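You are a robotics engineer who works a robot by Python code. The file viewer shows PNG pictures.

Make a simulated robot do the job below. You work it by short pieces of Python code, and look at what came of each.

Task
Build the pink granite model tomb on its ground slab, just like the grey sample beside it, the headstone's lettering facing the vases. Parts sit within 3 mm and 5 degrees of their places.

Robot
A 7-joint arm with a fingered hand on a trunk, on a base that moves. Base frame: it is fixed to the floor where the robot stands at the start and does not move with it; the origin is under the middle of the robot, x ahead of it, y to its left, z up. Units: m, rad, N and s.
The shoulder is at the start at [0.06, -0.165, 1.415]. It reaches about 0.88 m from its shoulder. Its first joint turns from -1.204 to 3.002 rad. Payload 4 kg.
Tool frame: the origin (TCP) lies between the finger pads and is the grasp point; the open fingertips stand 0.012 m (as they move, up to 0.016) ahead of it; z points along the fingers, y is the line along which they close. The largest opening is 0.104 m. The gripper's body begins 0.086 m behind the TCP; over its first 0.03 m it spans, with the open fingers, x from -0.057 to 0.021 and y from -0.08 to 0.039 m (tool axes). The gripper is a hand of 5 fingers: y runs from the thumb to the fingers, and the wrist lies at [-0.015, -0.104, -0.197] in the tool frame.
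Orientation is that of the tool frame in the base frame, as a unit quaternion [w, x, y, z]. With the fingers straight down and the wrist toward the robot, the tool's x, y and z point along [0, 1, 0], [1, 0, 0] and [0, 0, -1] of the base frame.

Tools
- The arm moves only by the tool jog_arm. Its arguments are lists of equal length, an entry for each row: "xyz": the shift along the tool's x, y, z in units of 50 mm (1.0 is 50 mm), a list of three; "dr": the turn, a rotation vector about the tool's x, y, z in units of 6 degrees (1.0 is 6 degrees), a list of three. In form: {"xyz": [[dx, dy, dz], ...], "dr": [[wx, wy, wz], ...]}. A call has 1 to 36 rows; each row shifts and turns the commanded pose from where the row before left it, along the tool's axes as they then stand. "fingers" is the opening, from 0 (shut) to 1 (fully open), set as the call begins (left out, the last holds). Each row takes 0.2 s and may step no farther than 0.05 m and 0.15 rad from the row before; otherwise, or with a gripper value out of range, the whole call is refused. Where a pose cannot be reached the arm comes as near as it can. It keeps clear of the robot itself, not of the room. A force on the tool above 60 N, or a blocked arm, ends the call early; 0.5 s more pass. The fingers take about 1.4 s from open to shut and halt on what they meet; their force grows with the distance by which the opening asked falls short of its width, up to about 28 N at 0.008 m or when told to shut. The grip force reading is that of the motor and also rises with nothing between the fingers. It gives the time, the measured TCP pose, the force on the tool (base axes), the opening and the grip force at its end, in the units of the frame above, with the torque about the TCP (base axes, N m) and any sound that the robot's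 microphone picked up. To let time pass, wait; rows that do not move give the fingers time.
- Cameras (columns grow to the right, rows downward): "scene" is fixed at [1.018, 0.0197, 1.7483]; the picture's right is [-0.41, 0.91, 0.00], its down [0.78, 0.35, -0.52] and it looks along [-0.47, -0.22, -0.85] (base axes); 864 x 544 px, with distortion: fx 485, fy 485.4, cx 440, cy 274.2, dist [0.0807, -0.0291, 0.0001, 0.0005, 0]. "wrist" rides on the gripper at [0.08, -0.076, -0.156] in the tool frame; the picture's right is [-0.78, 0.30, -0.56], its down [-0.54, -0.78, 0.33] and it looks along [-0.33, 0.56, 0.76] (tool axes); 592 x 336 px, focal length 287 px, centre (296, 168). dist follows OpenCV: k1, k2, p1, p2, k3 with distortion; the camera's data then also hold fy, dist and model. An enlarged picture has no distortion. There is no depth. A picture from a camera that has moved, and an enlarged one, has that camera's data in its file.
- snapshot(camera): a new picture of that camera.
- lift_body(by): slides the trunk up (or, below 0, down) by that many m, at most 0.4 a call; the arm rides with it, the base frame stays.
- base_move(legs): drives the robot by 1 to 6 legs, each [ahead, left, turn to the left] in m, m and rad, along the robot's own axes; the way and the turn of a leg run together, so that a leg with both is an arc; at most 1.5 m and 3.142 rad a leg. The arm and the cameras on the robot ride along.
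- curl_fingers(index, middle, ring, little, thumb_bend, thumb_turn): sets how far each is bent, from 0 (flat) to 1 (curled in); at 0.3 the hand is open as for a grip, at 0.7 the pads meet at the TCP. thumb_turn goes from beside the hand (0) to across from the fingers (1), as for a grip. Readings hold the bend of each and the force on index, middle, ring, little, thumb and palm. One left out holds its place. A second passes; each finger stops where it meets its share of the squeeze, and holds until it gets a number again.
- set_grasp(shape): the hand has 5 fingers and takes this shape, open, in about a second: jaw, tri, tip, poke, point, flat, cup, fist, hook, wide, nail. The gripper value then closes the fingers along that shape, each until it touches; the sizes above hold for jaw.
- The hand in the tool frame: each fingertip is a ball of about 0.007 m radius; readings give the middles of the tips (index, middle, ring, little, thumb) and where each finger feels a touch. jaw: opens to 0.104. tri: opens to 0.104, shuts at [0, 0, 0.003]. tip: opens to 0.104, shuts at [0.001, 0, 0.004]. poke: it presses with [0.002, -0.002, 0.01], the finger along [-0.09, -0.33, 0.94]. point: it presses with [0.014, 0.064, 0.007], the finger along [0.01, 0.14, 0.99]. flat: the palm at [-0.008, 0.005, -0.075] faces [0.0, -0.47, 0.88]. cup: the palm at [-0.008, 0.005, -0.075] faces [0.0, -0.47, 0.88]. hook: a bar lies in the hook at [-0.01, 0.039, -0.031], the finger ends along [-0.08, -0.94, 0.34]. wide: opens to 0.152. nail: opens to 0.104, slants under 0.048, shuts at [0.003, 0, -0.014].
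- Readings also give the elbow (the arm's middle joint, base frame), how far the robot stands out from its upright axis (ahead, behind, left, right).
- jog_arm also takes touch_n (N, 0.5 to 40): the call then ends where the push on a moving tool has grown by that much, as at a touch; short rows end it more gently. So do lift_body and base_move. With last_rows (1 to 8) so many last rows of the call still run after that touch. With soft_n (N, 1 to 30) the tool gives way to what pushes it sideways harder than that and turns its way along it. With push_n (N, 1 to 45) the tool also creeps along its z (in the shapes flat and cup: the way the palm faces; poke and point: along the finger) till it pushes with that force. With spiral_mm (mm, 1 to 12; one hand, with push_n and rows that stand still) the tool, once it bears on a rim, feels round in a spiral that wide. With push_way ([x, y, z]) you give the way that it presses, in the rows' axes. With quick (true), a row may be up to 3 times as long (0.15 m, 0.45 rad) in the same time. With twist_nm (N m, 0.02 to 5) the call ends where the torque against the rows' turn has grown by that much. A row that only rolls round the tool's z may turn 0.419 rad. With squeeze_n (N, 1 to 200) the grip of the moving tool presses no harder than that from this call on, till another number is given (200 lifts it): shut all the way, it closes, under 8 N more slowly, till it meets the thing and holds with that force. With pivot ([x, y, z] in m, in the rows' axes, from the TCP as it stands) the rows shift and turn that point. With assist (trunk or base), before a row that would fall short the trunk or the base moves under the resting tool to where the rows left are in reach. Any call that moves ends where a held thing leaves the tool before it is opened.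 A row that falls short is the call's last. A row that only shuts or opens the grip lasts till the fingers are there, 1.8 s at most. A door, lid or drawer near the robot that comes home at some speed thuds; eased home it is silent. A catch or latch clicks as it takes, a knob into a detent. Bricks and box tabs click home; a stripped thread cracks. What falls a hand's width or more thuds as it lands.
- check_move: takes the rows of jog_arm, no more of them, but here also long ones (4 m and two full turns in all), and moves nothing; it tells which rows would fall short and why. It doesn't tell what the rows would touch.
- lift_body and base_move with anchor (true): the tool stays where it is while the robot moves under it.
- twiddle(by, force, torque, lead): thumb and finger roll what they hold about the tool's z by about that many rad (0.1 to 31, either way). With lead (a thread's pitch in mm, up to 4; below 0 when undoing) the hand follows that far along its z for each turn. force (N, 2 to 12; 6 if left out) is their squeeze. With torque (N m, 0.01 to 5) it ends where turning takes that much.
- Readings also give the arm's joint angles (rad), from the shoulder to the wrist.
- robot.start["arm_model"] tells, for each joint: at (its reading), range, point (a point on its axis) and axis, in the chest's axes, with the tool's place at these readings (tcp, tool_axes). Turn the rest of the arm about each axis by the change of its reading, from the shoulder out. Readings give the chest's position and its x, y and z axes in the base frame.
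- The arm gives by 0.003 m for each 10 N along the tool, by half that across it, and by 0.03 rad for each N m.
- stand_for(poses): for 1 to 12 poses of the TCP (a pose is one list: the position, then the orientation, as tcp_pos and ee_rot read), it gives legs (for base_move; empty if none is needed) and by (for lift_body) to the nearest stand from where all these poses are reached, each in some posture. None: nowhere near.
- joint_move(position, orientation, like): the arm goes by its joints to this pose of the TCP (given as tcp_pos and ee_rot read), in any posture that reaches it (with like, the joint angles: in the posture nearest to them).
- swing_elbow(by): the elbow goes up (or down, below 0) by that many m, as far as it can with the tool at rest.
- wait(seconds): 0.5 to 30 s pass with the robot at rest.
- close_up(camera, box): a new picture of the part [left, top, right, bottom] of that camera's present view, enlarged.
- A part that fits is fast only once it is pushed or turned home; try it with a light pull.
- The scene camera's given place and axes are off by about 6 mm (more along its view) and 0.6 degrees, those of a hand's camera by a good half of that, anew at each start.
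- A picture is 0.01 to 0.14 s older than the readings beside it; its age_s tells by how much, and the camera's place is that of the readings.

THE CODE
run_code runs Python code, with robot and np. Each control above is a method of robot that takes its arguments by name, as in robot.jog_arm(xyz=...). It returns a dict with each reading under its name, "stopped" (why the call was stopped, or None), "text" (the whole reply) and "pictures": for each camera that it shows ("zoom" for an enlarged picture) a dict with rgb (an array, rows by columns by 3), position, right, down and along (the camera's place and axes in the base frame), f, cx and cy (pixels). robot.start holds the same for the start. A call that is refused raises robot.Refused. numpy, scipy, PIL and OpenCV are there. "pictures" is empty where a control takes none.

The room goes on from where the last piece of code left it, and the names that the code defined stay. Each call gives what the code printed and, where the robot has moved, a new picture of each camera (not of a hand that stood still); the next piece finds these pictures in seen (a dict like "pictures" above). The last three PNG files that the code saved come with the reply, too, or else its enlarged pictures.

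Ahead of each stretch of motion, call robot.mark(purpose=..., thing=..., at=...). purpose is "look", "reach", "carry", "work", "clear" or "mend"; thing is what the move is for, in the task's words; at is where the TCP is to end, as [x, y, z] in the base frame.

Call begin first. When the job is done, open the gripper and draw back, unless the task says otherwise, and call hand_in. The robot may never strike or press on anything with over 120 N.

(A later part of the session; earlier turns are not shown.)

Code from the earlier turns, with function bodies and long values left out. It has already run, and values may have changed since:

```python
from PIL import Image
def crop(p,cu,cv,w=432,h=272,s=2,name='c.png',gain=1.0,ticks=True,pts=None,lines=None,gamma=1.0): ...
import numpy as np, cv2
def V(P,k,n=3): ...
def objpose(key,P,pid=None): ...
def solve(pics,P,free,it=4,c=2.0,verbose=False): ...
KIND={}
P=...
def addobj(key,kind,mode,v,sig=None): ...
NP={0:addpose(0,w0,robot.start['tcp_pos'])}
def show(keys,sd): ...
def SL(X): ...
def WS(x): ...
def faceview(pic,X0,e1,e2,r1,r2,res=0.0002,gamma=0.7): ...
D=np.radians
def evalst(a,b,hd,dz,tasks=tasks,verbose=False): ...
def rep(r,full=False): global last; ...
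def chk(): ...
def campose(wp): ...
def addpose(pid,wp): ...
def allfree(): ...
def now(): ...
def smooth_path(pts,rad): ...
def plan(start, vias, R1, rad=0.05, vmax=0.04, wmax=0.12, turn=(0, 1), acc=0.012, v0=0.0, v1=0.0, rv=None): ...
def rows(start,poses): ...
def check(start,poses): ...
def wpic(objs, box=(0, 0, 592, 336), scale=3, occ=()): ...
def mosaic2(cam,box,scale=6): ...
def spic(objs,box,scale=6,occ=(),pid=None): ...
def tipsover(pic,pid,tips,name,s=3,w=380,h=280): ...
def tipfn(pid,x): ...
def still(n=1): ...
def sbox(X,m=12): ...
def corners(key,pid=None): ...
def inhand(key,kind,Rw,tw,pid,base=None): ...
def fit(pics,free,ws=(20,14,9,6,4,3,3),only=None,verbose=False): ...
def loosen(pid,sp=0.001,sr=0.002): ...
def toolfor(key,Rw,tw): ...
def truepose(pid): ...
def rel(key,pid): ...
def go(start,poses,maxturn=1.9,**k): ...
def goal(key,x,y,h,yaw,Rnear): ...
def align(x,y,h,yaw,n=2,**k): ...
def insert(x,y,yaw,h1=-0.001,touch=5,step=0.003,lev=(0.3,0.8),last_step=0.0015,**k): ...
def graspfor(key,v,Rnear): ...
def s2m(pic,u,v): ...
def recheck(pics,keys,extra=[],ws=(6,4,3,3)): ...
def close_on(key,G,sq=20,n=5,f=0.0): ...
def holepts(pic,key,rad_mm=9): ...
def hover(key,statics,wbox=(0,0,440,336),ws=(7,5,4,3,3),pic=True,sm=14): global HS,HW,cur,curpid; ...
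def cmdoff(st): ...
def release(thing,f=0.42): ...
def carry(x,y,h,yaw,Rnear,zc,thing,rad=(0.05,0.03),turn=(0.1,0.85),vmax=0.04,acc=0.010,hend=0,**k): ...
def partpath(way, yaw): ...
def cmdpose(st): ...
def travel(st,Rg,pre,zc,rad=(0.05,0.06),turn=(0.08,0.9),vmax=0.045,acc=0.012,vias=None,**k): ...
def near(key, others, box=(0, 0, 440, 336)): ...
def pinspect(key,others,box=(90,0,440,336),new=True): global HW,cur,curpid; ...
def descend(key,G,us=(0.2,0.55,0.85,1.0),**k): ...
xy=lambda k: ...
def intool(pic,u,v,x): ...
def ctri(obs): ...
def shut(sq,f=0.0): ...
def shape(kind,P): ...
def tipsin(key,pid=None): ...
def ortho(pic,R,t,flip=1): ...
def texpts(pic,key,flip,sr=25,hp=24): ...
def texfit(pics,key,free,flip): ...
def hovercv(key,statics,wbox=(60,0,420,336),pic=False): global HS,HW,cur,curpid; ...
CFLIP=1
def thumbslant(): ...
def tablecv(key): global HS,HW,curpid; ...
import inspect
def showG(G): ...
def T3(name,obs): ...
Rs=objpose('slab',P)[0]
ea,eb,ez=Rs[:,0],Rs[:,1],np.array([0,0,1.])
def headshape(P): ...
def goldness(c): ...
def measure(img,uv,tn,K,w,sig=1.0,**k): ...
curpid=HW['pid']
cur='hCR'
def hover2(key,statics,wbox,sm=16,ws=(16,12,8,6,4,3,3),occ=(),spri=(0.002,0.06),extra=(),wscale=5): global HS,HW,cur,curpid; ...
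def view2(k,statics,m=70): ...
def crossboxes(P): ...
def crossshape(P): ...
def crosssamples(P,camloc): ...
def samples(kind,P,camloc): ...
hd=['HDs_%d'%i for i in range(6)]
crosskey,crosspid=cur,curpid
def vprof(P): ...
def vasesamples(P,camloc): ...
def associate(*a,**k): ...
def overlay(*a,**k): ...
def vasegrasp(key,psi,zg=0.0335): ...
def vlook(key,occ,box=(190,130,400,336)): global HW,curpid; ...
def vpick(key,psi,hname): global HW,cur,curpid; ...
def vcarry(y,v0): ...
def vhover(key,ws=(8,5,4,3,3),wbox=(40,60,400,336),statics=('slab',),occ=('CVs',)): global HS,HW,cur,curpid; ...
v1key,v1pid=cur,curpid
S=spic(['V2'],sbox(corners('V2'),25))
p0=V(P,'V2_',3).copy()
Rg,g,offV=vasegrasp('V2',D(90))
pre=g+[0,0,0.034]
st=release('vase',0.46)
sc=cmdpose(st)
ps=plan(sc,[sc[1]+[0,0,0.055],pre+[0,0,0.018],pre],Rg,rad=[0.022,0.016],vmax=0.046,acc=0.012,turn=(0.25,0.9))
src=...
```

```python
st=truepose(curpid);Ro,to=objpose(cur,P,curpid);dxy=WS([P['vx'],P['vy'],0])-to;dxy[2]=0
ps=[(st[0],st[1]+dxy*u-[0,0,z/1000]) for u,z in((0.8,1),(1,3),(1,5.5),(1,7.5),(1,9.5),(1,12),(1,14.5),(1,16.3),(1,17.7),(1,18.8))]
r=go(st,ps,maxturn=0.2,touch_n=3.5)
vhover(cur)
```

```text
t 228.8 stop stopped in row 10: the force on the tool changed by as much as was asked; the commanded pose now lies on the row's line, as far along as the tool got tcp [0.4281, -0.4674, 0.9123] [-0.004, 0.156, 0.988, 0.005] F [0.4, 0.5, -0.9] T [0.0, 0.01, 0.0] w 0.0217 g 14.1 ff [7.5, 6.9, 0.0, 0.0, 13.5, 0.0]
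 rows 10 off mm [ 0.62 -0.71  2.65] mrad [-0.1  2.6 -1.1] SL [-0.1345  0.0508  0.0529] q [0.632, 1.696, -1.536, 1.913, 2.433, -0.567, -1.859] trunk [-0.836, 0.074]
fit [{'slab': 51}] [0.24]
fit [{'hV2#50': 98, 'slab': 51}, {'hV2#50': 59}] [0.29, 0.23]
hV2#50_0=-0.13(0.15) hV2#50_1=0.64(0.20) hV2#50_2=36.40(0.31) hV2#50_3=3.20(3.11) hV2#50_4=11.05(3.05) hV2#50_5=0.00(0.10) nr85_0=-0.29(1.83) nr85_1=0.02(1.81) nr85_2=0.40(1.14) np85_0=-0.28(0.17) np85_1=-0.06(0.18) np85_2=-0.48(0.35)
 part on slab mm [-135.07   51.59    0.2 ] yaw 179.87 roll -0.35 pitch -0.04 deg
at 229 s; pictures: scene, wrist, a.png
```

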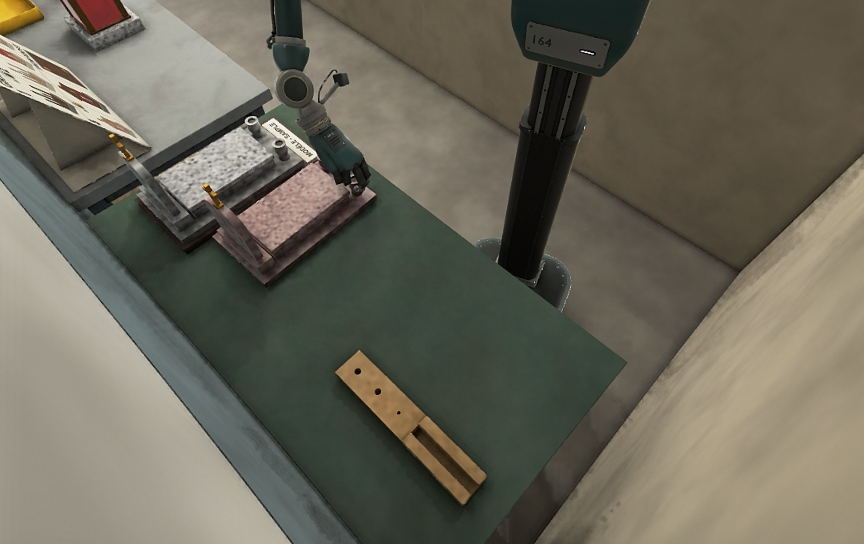

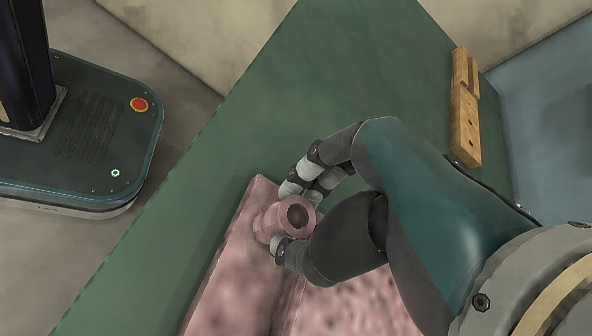

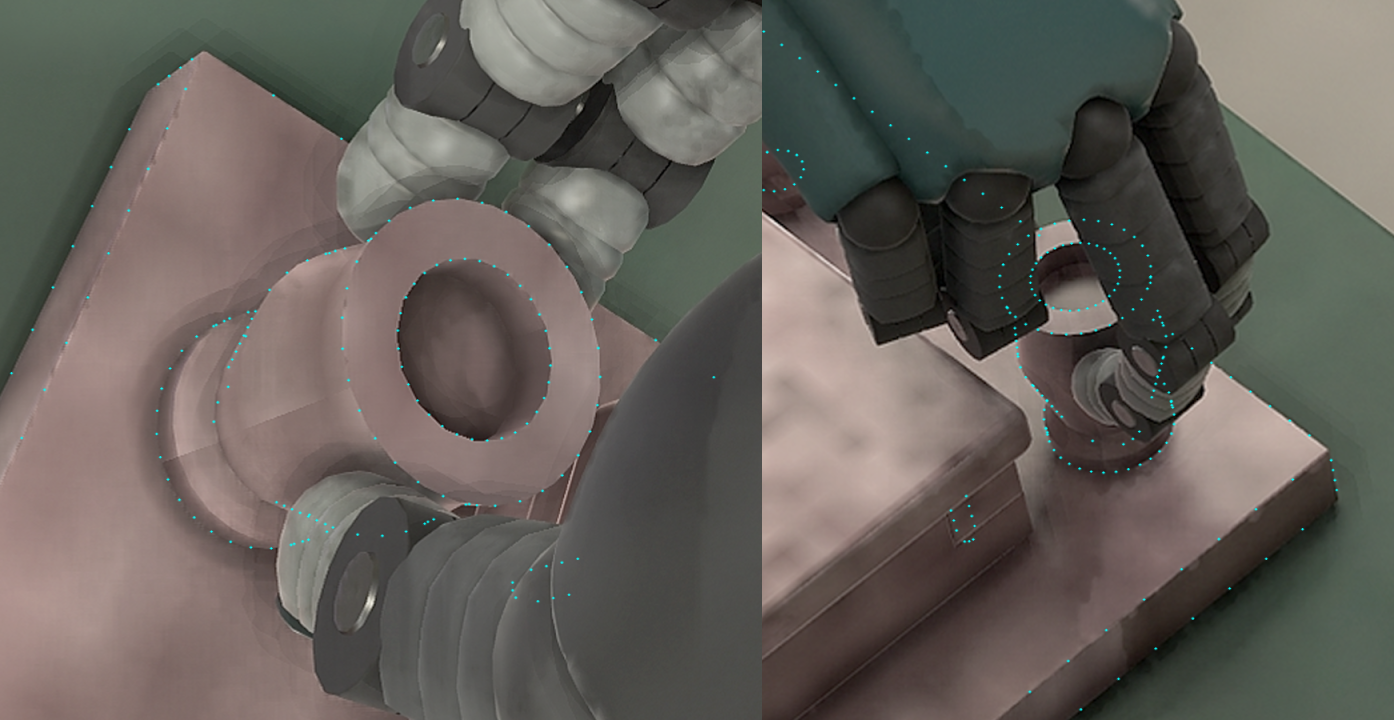

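```python
WF=wpic(['slab'],(160,170,440,336),4,occ=['CVs']);pidF=WF['pid'];loosen(pidF,0.0008,0.002)
v2key,v2pid=cur,curpid
st=release('vase',0.5)
if max(last['finger forces'])>1: rep(robot.jog_arm(**still(1)))
sc=cmdpose(st);end=WS([-0.20,0.03,0.20])
robot.mark(purpose='clear',thing='vase',at=end.tolist())
ps=plan(sc,[sc[1]+[0,0,0.07],end],sc[0],rad=[0.03],vmax=0.04,acc=0.012)
r=go(sc,ps,maxturn=0.2,fingers=0.5)
SF=spic([],(95,95,395,300));h,w=SF['rgb'].shape[:2];crop(SF,w/2,h/2,w,h,0.9,'a.png',gamma=0.7,ticks=False);
```

```text
t 231.1 stop None tcp [0.4294, -0.4675, 0.9117] [-0.004, 0.156, 0.988, 0.005] F [-0.3, 0.0, -0.1] T [0.02, 0.0, -0.01] w 0.0513 g 0.2 ff [0.1, 0.0, 0.1, 0.0, 0.1, 0.0]
 commanded - true mm [ 1.16  1.39 -0.62] mrad [-1.4  0.8  2.1]
t 233.3 stop None tcp [0.359, -0.4695, 1.0603] [-0.003, 0.156, 0.988, 0.006] F [-0.1, 0.3, 0.2] T [0.0, -0.01, -0.01] w 0.0513 g 0.1 ff [0.0, 0.1, 0.1, 0.0, 0.0, 0.0]
 rows 8 off mm [-1.04 -2.17 -0.02] mrad [ 1.2 -2.  -2.1] SL [-0.2003  0.0276  0.2   ] q [0.752, 2.203, -1.464, 2.248, 2.494, -0.805, -1.834] trunk [-0.83, 0.08]
at 233 s; pictures: scene, wrist, a.png
```

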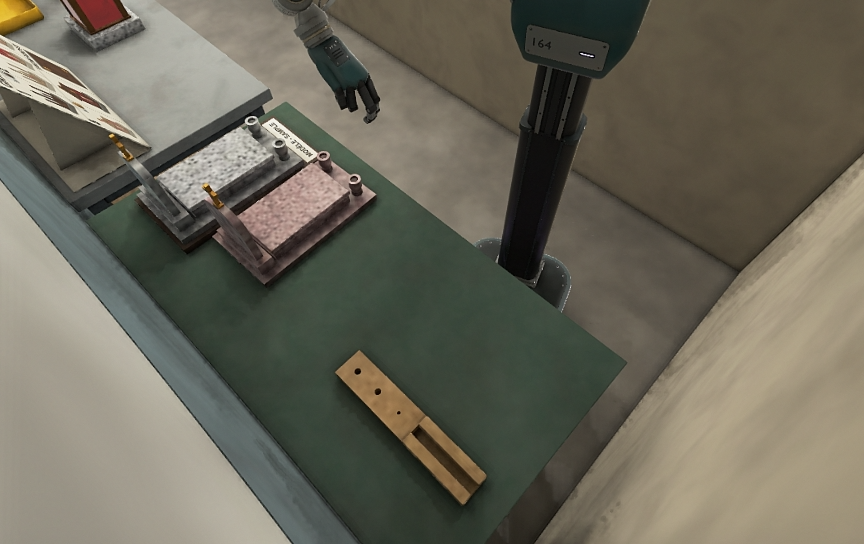

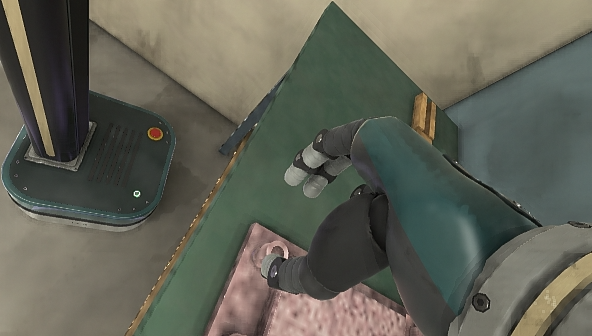

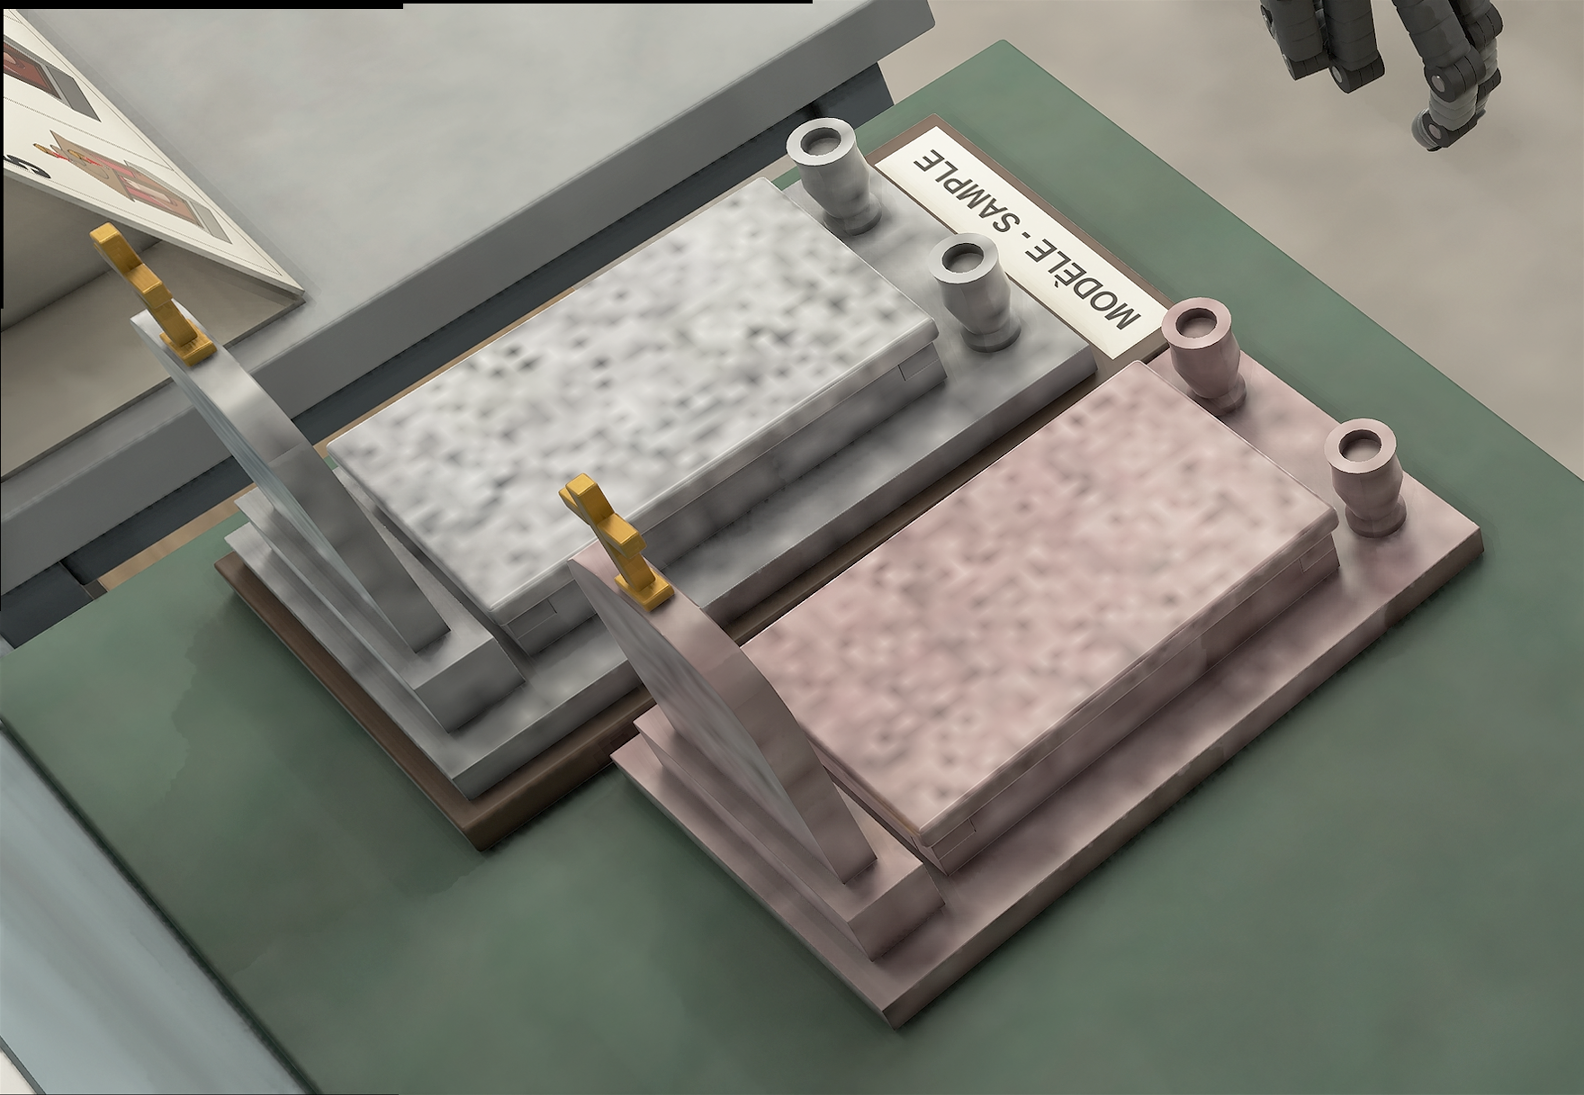

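```python
def onslab(name,key,pid,sig):
    Ro,to=objpose(key,P,pid);Rl=Rs.T@Ro
    return addobj(name,KIND[key],('on','slab'),np.r_[SL(to)-[0,0,P['sH']],0,0,np.arctan2(Rl[1,0],Rl[0,0])],sig)
f1=onslab('V1s',v1key,v1pid,[0.002,0.002,0.001,0.02,0.02,0.0001]);f2=onslab('V2s',v2key,v2pid,[0.002,0.002,0.001,0.02,0.02,0.0001]);f3=onslab('CRs',crosskey,crosspid,[0.002,0.002,0.001,0.02,0.02,0.1])
SF.update(objs=['slab','PLs','HDs','CVs','V1s','V2s','CRs'],occ=[],A={})
cvk=addobj('CVs','cover',('on','slab'),[-0.0006,0,0.0155,0,0,0],[0.002,0.002,0.002,0.03,0.03,0.03])
W2=wpic(['slab','CVs'],(190,200,430,336),5,occ=['V2s']);p2=W2['pid'];loosen(p2,0.0008,0.002)
fit([W2],NP[p2],(10,6,4),only=['slab']);fit([WF],NP[pidF],(10,6,4),only=['slab'])
S2=spic(['CVs'],sbox(corners('CVs'),12),occ=['HDs','PLs']);WF['objs']=['slab','CVs']
texfit([W2,WF,S2],'CVs',cvk+NP[p2]+NP[pidF],CFLIP)
sd=solve([W2,WF,S2],P,cvk+NP[p2]+NP[pidF],3,2);show(cvk,sd)
sd=fit([SF],f1+f2+f3+hd+['PLs_0','PLs_1','PLs_5'],(5,4,3))
for k in('PLs','HDs','CVs','CRs','V1s','V2s'): print(k,end='');rel(k,None)
overlay(SF,P,None,'a.png',box=(600,280,1700,1180))
# side views of the cover on its kerbs: ours and the sample's
a=faceview(SF,WS([0,0.064,P['sH']]),-ea,ez,(-0.165,0.165),(-0.02,0.06),0.00022);Image.fromarray(a).save('b.png')
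n=robot.snapshot(camera='scene')['pictures']['scene']['rgb'];s0=robot.start['pictures']['scene']['rgb']
df=abs(cv2.GaussianBlur(n,(0,0),1).astype(int)-cv2.GaussianBlur(s0,(0,0),1)).max(2).clip(0,80)*3
Image.fromarray(np.hstack([s0,np.dstack([df]*3).astype(np.uint8)])).save('c.png')
```

```text
fit [{'slab': 75}] [0.2]
fit [{'slab': 57}] [0.31]
patches [15, 6, 98]
CVs_0=-0.93(0.08) CVs_1=-0.39(0.12) CVs_2=15.57(0.14) CVs_3=-0.77(2.50) CVs_4=-0.07(1.74) CVs_5=1.10(1.23)
fit [{'slab': 105, 'PLs': 98, 'HDs': 124, 'CVs': 86, 'V1s': 116, 'V2s': 128, 'CRs': 72}] [0.34]
PLs part on slab mm [130.9   -0.03   0.  ] yaw 89.69 roll 0.00 pitch 0.00 deg
  holes [array([131.09,  35.  ,   0.  ]), array([130.71, -35.07,   0.  ])]
HDs part on slab mm [131.49  -0.24  29.36] yaw 89.94 roll 0.10 pitch 0.00 deg
  holes [array([131.53,  34.79,  29.35]), array([131.45, -35.28,  29.36])]
CVs part on slab mm [-0.93 -0.39 15.57] yaw 0.06 roll -0.04 pitch -0.00 deg
CRs part on slab mm [131.67  -0.34 154.77] yaw 90.78 roll -0.00 pitch 0.03 deg
V1s part on slab mm [-135.57  -52.6    -0.  ] yaw 179.96 roll -0.10 pitch 0.01 deg
V2s part on slab mm [-135.09   51.57    0.04] yaw 179.87 roll -0.06 pitch -0.01 deg
at 233 s; pictures: a.png, b.png, c.png
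```

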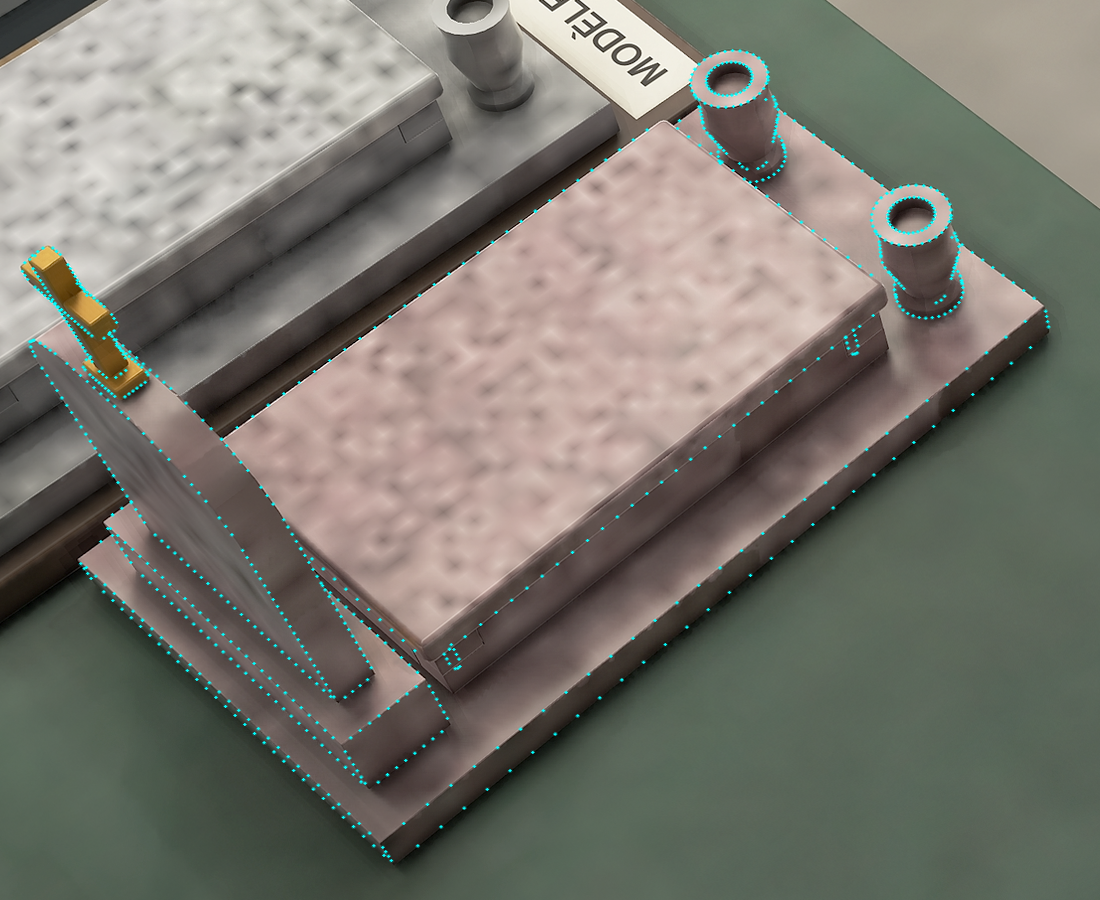

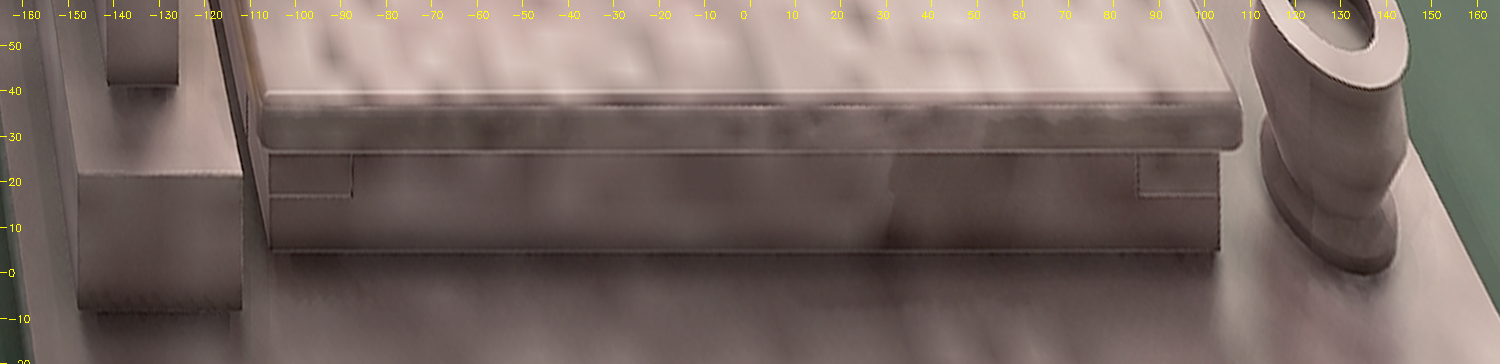

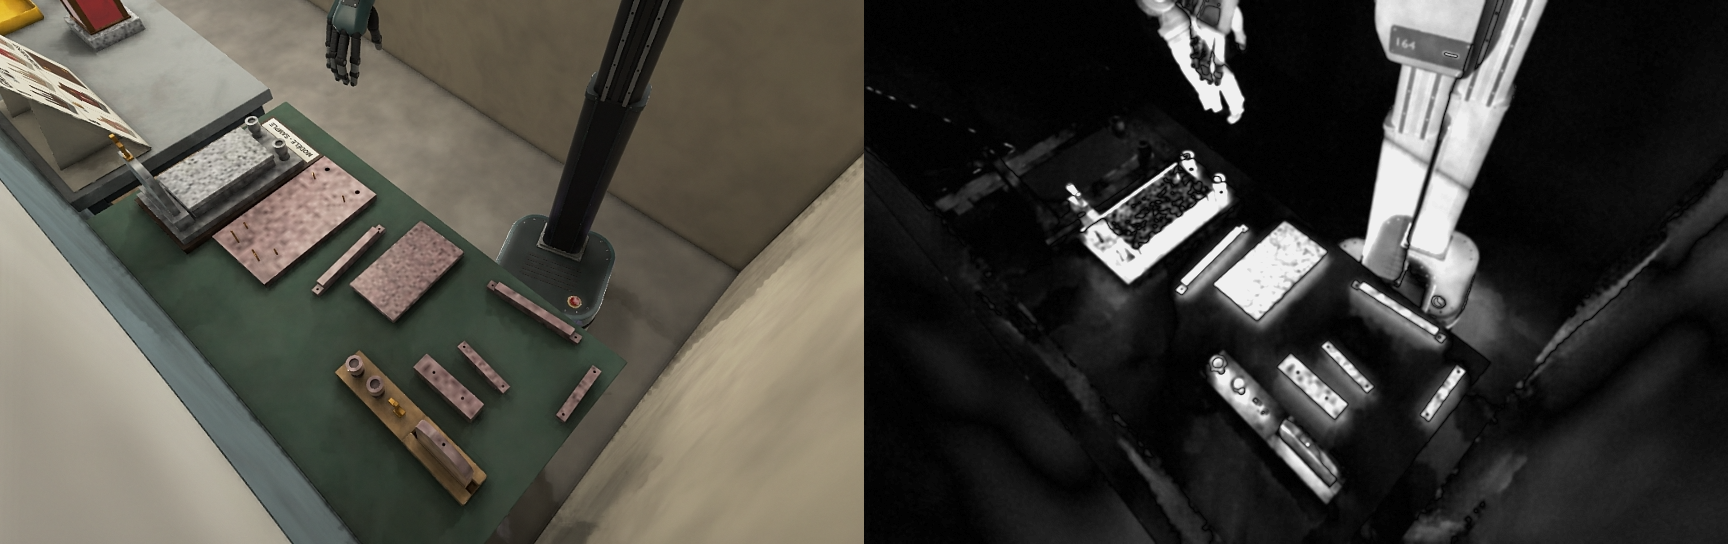

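Request:
hand_in()

```text
Handed in.
```

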